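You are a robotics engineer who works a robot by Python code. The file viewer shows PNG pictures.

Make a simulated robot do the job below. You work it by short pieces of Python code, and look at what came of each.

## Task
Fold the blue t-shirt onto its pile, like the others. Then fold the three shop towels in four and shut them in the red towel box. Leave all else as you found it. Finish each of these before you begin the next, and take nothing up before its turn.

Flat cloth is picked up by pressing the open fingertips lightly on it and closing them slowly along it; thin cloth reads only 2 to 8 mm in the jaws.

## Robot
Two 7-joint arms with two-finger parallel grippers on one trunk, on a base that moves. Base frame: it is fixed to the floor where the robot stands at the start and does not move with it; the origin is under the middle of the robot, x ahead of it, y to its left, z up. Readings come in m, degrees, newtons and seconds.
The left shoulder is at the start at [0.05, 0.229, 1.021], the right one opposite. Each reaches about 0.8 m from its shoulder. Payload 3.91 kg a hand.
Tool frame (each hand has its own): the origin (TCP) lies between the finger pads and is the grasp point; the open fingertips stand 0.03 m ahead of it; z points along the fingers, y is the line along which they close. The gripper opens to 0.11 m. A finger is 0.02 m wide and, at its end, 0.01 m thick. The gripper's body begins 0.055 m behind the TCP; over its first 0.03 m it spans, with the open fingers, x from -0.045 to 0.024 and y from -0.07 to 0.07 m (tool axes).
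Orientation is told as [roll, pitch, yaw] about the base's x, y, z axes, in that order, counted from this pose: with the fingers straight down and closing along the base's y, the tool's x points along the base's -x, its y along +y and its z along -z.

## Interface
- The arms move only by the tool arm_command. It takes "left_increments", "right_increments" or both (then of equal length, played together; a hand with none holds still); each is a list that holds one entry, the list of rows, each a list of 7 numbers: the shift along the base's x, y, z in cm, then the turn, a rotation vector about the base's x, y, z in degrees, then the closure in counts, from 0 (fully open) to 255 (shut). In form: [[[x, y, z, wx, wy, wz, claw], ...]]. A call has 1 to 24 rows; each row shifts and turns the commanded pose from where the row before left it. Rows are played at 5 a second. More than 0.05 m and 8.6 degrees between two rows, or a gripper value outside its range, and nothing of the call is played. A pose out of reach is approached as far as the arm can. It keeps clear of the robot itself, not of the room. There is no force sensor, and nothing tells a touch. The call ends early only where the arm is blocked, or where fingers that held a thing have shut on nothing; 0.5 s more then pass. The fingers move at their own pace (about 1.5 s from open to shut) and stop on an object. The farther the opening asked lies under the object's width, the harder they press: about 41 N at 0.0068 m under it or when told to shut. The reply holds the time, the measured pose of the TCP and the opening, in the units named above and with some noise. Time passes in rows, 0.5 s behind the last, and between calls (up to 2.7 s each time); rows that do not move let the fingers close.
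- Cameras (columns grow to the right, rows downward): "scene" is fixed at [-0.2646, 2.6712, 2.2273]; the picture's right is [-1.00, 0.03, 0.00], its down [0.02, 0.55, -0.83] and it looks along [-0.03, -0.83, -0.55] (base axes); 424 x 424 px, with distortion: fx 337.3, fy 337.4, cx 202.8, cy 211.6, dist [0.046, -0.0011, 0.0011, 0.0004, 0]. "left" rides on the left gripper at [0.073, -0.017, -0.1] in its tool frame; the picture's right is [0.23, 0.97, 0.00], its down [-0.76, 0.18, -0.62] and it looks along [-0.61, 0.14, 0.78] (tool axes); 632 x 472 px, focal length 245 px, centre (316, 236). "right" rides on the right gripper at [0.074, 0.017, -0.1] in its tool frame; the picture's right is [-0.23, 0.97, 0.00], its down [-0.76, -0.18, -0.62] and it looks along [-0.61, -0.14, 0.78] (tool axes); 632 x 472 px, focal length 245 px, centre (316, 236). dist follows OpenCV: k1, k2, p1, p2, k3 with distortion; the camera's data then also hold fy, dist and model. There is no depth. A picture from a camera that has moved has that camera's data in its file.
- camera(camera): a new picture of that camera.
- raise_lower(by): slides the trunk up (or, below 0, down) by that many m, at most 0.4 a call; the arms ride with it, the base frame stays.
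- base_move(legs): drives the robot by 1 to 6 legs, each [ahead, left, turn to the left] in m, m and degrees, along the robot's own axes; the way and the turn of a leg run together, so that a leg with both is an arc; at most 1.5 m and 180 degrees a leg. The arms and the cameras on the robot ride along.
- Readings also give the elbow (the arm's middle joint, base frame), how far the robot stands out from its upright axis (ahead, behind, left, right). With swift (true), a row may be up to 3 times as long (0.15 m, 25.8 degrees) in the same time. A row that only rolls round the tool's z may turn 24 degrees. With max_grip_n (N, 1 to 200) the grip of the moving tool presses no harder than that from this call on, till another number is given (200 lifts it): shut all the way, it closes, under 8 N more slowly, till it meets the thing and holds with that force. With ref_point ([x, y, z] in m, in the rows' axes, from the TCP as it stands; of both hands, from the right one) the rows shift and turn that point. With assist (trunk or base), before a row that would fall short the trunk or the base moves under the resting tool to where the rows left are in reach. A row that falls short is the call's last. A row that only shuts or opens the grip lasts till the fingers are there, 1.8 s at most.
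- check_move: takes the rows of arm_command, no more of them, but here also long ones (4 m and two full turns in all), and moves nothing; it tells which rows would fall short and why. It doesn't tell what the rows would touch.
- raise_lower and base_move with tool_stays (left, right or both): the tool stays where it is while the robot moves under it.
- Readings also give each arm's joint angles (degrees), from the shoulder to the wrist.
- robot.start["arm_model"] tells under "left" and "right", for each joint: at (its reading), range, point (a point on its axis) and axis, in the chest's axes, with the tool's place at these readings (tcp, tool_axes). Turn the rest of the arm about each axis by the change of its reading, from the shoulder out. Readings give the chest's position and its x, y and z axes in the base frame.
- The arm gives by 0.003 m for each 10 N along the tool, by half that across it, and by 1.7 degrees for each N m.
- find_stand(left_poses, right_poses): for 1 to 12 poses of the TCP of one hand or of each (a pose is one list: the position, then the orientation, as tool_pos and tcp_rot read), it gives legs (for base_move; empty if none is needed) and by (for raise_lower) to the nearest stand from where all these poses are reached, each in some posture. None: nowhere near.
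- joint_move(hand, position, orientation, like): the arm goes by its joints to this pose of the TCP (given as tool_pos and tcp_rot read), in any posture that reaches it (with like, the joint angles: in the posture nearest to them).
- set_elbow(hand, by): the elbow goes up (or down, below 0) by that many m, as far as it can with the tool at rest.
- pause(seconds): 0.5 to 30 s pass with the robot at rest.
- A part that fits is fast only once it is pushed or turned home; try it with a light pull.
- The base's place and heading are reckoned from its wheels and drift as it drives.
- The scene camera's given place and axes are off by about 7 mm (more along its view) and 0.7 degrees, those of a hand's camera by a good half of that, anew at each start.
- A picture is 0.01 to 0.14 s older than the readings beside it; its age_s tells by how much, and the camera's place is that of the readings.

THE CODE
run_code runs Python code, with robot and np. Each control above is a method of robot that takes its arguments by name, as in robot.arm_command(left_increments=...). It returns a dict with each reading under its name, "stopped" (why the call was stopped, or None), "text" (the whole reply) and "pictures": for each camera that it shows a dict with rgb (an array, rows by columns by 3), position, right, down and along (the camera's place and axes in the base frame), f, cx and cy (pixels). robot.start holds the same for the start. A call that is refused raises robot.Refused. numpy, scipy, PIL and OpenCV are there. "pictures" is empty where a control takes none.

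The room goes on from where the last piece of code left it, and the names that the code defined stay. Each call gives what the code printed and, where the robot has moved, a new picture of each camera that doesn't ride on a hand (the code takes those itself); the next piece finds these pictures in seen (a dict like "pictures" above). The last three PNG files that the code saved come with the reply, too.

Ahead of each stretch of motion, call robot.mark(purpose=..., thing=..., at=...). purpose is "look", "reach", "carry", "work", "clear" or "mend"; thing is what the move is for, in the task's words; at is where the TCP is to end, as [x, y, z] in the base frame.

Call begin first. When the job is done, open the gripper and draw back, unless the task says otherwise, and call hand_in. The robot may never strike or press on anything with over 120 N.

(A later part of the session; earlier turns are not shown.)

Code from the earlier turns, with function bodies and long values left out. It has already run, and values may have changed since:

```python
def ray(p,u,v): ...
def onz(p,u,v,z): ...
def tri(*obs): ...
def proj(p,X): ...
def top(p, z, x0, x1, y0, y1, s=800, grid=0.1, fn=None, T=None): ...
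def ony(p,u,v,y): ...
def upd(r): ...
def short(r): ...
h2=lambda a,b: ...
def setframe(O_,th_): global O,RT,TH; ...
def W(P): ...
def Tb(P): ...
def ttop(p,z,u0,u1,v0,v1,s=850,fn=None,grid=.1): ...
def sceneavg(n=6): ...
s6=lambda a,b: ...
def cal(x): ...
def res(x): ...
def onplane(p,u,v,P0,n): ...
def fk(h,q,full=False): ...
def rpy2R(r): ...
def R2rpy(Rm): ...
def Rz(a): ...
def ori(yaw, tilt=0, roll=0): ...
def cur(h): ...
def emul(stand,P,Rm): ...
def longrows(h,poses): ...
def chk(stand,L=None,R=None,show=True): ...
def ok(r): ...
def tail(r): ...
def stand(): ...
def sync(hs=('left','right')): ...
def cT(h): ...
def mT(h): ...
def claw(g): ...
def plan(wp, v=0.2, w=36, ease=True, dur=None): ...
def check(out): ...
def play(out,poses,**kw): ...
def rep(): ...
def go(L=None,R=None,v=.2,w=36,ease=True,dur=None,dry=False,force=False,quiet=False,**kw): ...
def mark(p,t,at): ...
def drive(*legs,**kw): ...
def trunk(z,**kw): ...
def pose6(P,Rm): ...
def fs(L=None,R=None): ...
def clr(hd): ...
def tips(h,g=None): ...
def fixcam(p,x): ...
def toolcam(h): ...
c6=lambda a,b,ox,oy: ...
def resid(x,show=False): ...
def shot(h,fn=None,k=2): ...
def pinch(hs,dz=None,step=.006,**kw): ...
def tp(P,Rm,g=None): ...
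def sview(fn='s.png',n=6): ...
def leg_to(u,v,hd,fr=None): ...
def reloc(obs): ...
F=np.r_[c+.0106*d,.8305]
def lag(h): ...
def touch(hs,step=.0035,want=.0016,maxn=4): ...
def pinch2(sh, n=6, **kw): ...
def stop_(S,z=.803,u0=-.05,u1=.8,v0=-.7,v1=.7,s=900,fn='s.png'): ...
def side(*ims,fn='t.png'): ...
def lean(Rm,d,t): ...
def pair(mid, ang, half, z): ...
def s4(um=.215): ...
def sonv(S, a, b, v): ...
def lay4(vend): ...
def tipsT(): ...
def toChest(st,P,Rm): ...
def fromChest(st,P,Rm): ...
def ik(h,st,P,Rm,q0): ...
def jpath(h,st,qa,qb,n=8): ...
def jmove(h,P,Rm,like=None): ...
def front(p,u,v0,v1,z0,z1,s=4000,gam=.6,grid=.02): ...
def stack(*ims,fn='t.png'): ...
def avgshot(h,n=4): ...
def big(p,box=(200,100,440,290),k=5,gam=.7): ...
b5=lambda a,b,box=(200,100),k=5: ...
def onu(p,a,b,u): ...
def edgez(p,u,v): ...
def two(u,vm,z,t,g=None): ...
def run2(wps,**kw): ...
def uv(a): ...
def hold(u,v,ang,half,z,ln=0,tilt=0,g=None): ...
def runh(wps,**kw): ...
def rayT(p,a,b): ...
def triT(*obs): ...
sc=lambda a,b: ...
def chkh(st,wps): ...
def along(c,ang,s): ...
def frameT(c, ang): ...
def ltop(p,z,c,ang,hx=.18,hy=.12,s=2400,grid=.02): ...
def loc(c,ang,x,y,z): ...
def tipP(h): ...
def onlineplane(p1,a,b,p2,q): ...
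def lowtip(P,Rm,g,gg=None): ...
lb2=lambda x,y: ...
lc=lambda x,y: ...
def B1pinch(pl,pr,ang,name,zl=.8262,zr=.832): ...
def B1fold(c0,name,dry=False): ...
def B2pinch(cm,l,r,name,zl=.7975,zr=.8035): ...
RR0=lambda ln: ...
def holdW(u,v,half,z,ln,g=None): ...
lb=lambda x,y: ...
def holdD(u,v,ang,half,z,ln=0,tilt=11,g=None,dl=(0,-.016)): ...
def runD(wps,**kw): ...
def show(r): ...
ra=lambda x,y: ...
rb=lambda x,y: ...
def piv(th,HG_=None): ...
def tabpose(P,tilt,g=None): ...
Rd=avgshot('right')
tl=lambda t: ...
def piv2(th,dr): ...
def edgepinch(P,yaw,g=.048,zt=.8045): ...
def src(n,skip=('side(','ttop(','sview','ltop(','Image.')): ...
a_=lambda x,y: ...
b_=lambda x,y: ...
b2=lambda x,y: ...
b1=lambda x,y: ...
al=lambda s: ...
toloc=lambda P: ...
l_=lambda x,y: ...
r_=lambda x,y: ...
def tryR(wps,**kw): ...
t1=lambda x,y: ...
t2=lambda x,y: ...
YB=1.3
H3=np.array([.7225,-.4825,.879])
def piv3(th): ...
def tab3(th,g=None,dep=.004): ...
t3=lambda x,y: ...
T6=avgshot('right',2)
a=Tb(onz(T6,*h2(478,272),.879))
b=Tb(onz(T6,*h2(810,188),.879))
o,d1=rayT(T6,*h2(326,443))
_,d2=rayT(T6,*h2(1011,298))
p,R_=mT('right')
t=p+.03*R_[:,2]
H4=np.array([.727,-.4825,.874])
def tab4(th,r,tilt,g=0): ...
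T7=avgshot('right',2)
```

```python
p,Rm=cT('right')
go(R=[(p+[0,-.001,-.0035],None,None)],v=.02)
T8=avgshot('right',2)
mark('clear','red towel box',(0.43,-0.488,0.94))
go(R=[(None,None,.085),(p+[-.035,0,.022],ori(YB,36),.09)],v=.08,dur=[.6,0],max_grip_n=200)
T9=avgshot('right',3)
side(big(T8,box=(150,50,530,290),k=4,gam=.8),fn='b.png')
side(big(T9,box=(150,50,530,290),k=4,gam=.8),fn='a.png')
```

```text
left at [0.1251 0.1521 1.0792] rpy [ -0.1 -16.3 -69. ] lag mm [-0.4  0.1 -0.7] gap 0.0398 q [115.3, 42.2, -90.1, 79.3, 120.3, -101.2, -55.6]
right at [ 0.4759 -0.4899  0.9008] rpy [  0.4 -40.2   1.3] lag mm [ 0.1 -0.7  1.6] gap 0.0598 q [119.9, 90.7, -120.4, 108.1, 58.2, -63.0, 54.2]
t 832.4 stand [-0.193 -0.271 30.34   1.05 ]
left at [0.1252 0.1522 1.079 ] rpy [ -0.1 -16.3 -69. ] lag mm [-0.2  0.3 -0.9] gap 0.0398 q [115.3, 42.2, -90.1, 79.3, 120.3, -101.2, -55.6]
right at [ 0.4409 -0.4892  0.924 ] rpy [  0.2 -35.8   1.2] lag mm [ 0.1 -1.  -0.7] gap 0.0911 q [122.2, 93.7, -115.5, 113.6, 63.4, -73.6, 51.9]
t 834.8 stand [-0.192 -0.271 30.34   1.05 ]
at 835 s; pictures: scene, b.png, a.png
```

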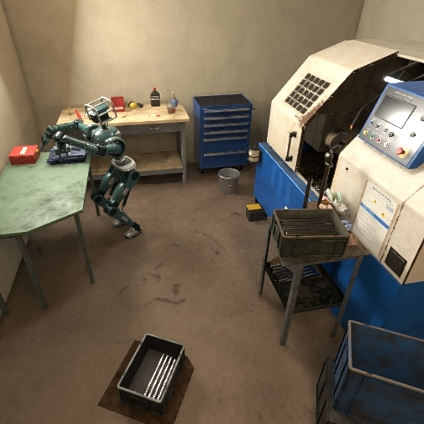

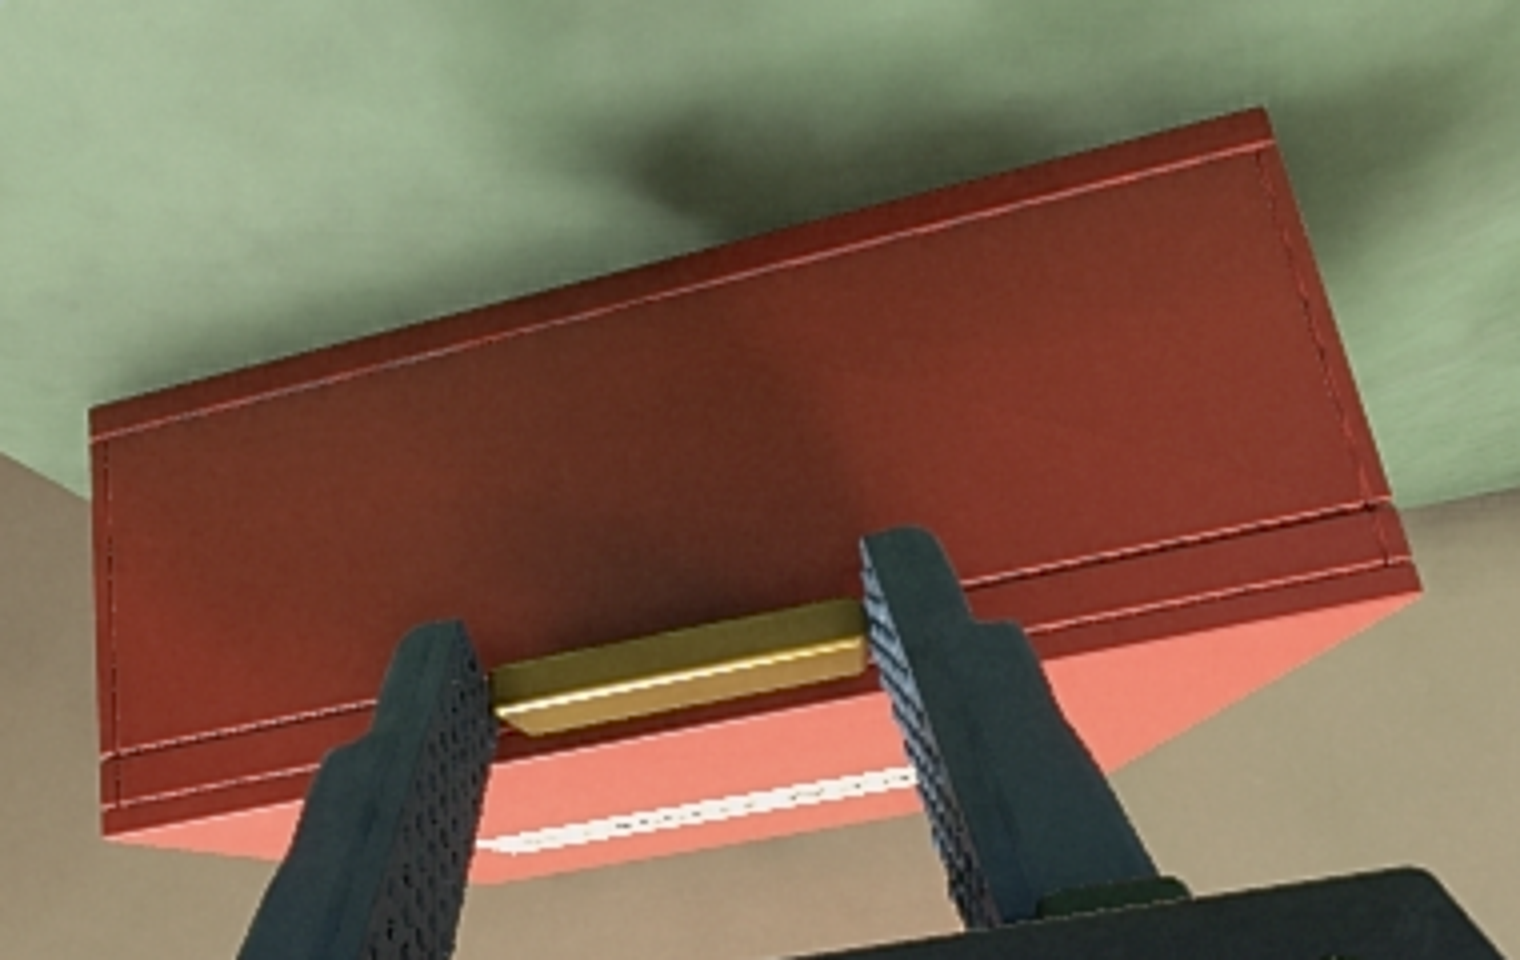

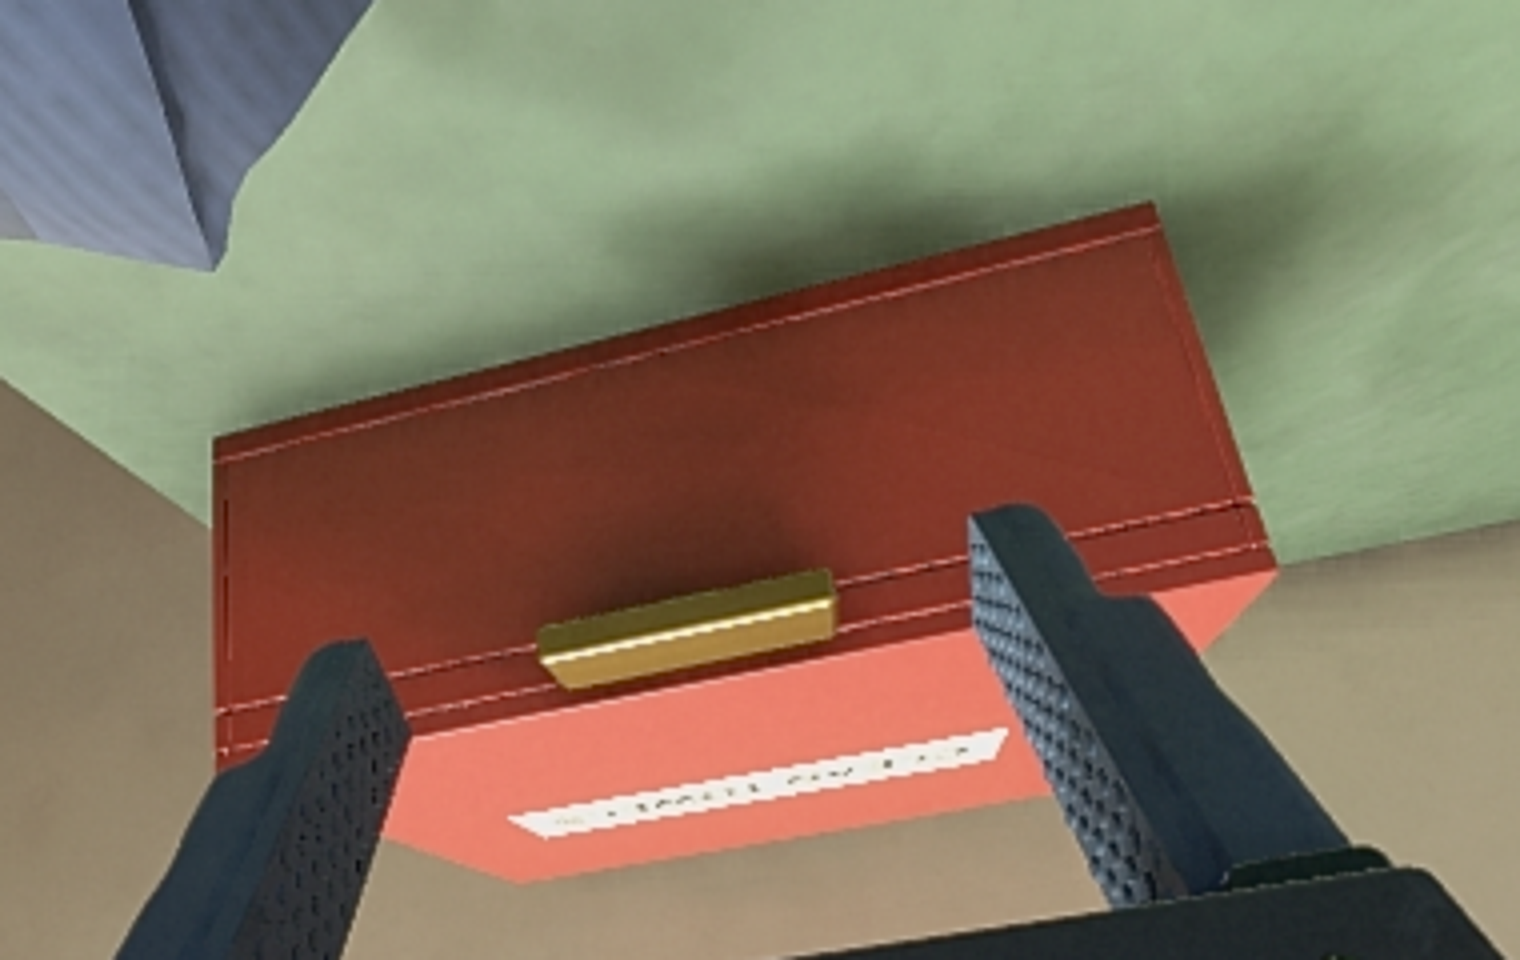

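```python
t9=lambda x,y:(150+x/4-.375,50+y/4-.375)
print('box front corners',Tb(onz(T9,*t9(213,438),.803)).round(3),Tb(onz(T9,*t9(1154,202),.803)).round(3))
print('before opening',Tb(onz(Rd,*h2(356,282),.803)).round(3),Tb(onz(Rd,*h2(912,145),.803)).round(3))
mark('clear','red towel box',(0.2,-0.42,1.15))
pl,Rl=cT('left')
go(R=[tp((0.36,-0.47,1.02),ori(2,22),.11),tp((0.21,-0.43,1.14),ori(5,0),.11)],L=[(pl,Rl,.09),(pl,Rl,.11)],v=.2,w=40)
F=avgshot('right',3)
side(big(F,box=(0,0,632,330),k=2,gam=.8),fn='a.png')
S1=sview()
```

```text
box front corners [ 0.514 -0.599  0.803] [ 0.507 -0.376  0.803]
before opening [ 0.51  -0.606  0.803] [ 0.504 -0.383  0.803]
CHECK 10 right hand would fall short: row 8, 9, 10 (row 8: joint 1, 6 at its end (1 is at the shoulder); short by 0.04 m and 5.0 degrees; another posture of the arm reaches the last pose; with assist the robot looks for a place from which the rows are in reach)
Traceback (most recent call last):
  File "code238", line 6, in <module>
    go(R=[tp((0.36,-0.47,1.02),ori(2,22),.11),tp((0.21,-0.43,1.14),ori(5,0),.11)],L=[(pl,Rl,.09),(pl,Rl,.11)],v=.2,w=40)
    ~~^^^^^^^^^^^^^^^^^^^^^^^^^^^^^^^^^^^^^^^^^^^^^^^^^^^^^^^^^^^^^^^^^^^^^^^^^^^^^^^^^^^^^^^^^^^^^^^^^^^^^^^^^^^^^^^^^^
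  File "code14", line 73, in go
    raise RuntimeError('not reachable')
RuntimeError: not reachable
at 835 s; pictures: scene
```

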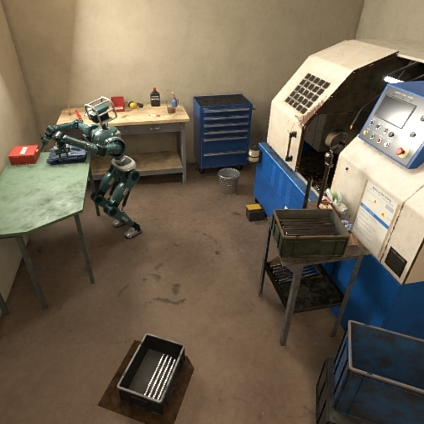

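```python
for tgt in [((0.24,-0.42,1.05),ori(5,4)),((0.27,-0.40,1.05),ori(8,8)),((0.30,-0.38,1.05),ori(10,12))]:
    wr=[tp((0.38,-0.47,1.0),ori(2,24),.11),tp(tgt[0],tgt[1],.11)];wl=[(pl,Rl,.09),(pl,Rl,.11)]
    if go(R=wr,L=wl,v=.2,w=40,dry=True):
        mark('clear','red towel box',tuple(wr[-1][0]))
        go(R=wr,L=wl,v=.2,w=40);break
F=avgshot('right',3)
side(big(F,box=(0,0,632,330),k=2,gam=.8),fn='a.png')
S1=sview()
```

```text
left at [0.1254 0.152  1.0792] rpy [ -0.2 -16.3 -69. ] lag mm [-0.1  0.  -0.7] gap 0.1078 q [115.4, 42.1, -90.1, 79.2, 120.3, -101.3, -55.6]
right at [ 0.2378 -0.4215  1.0796] rpy [-0.1 -4.1  5.1] lag mm [-0.1 -1.3 -0.3] gap 0.1095 q [154.2, 76.8, -113.3, 120.1, 119.2, -115.3, 71.7]
t 837.0 stand [-0.192 -0.271 30.332  1.05 ]
at 837 s; pictures: scene, a.png, s.png
```

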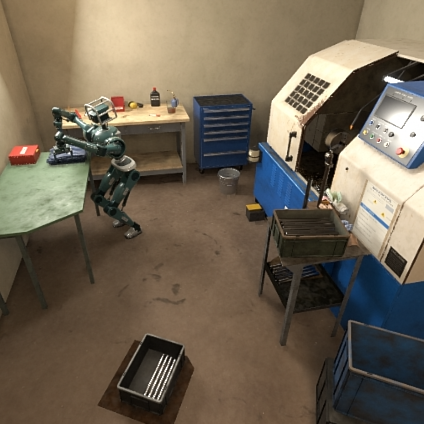

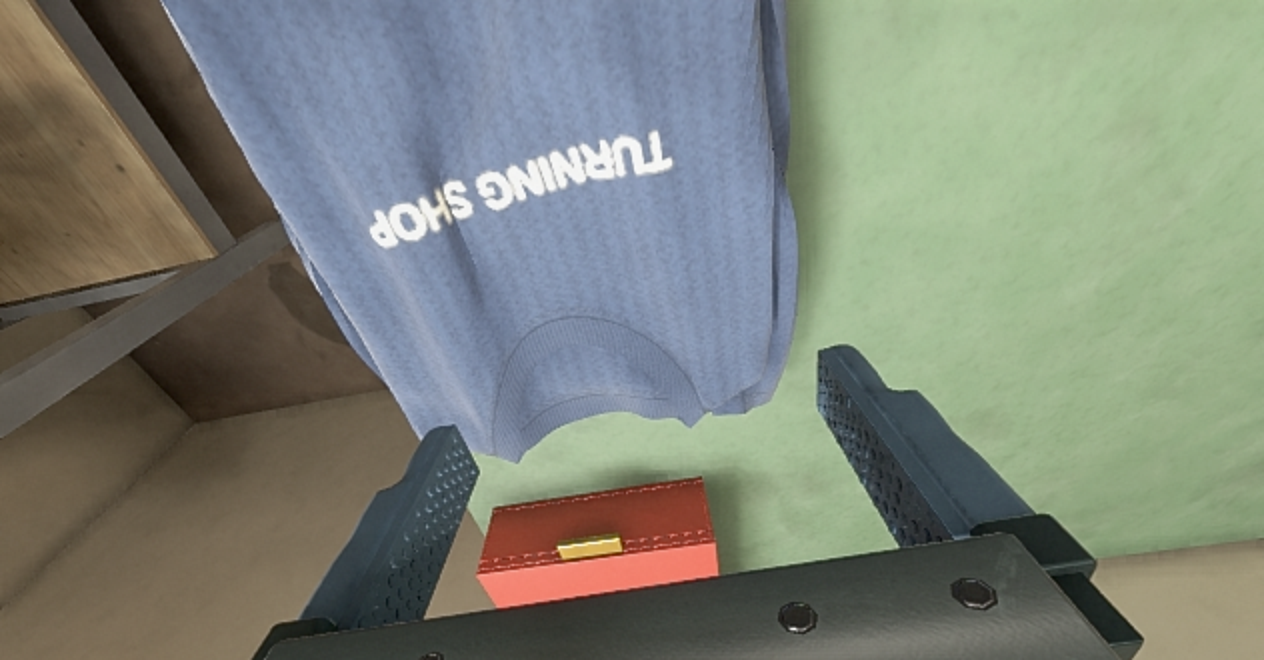

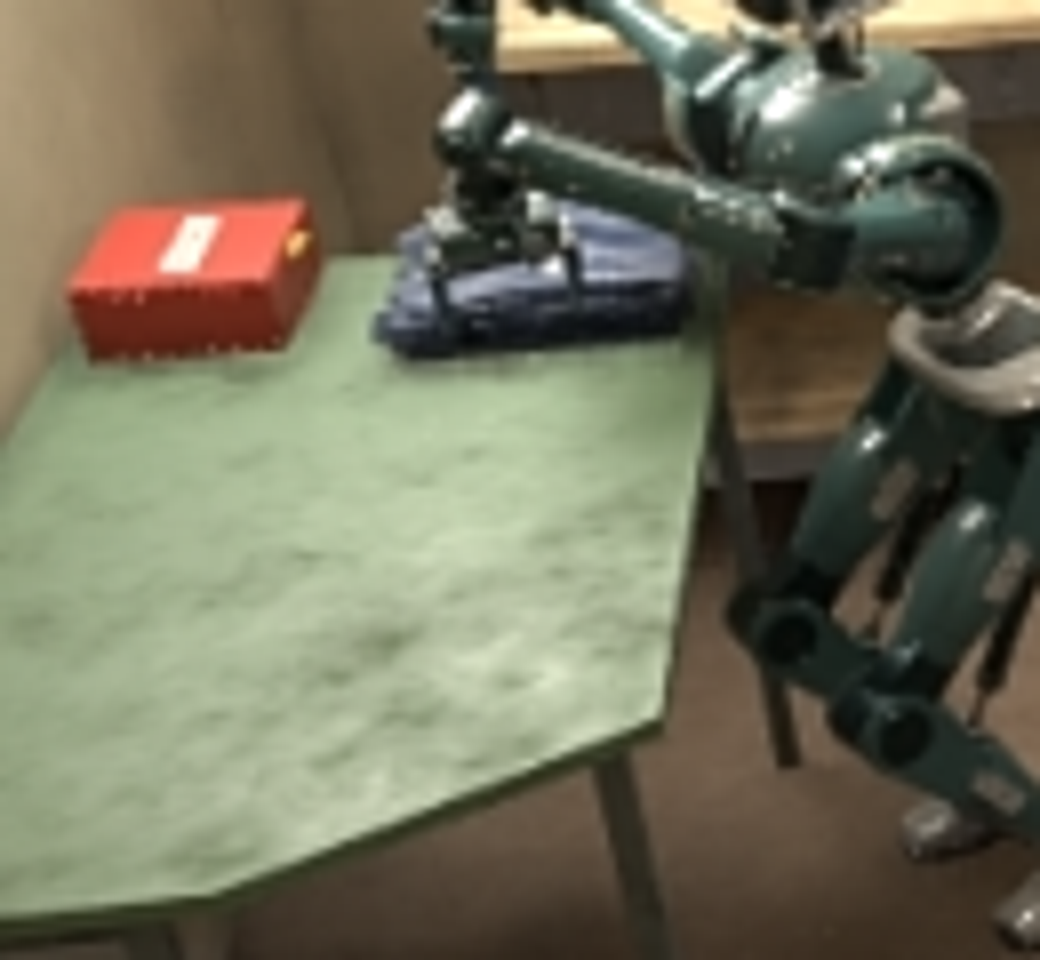

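Request:
hand_in()

```text
Handed in.
```

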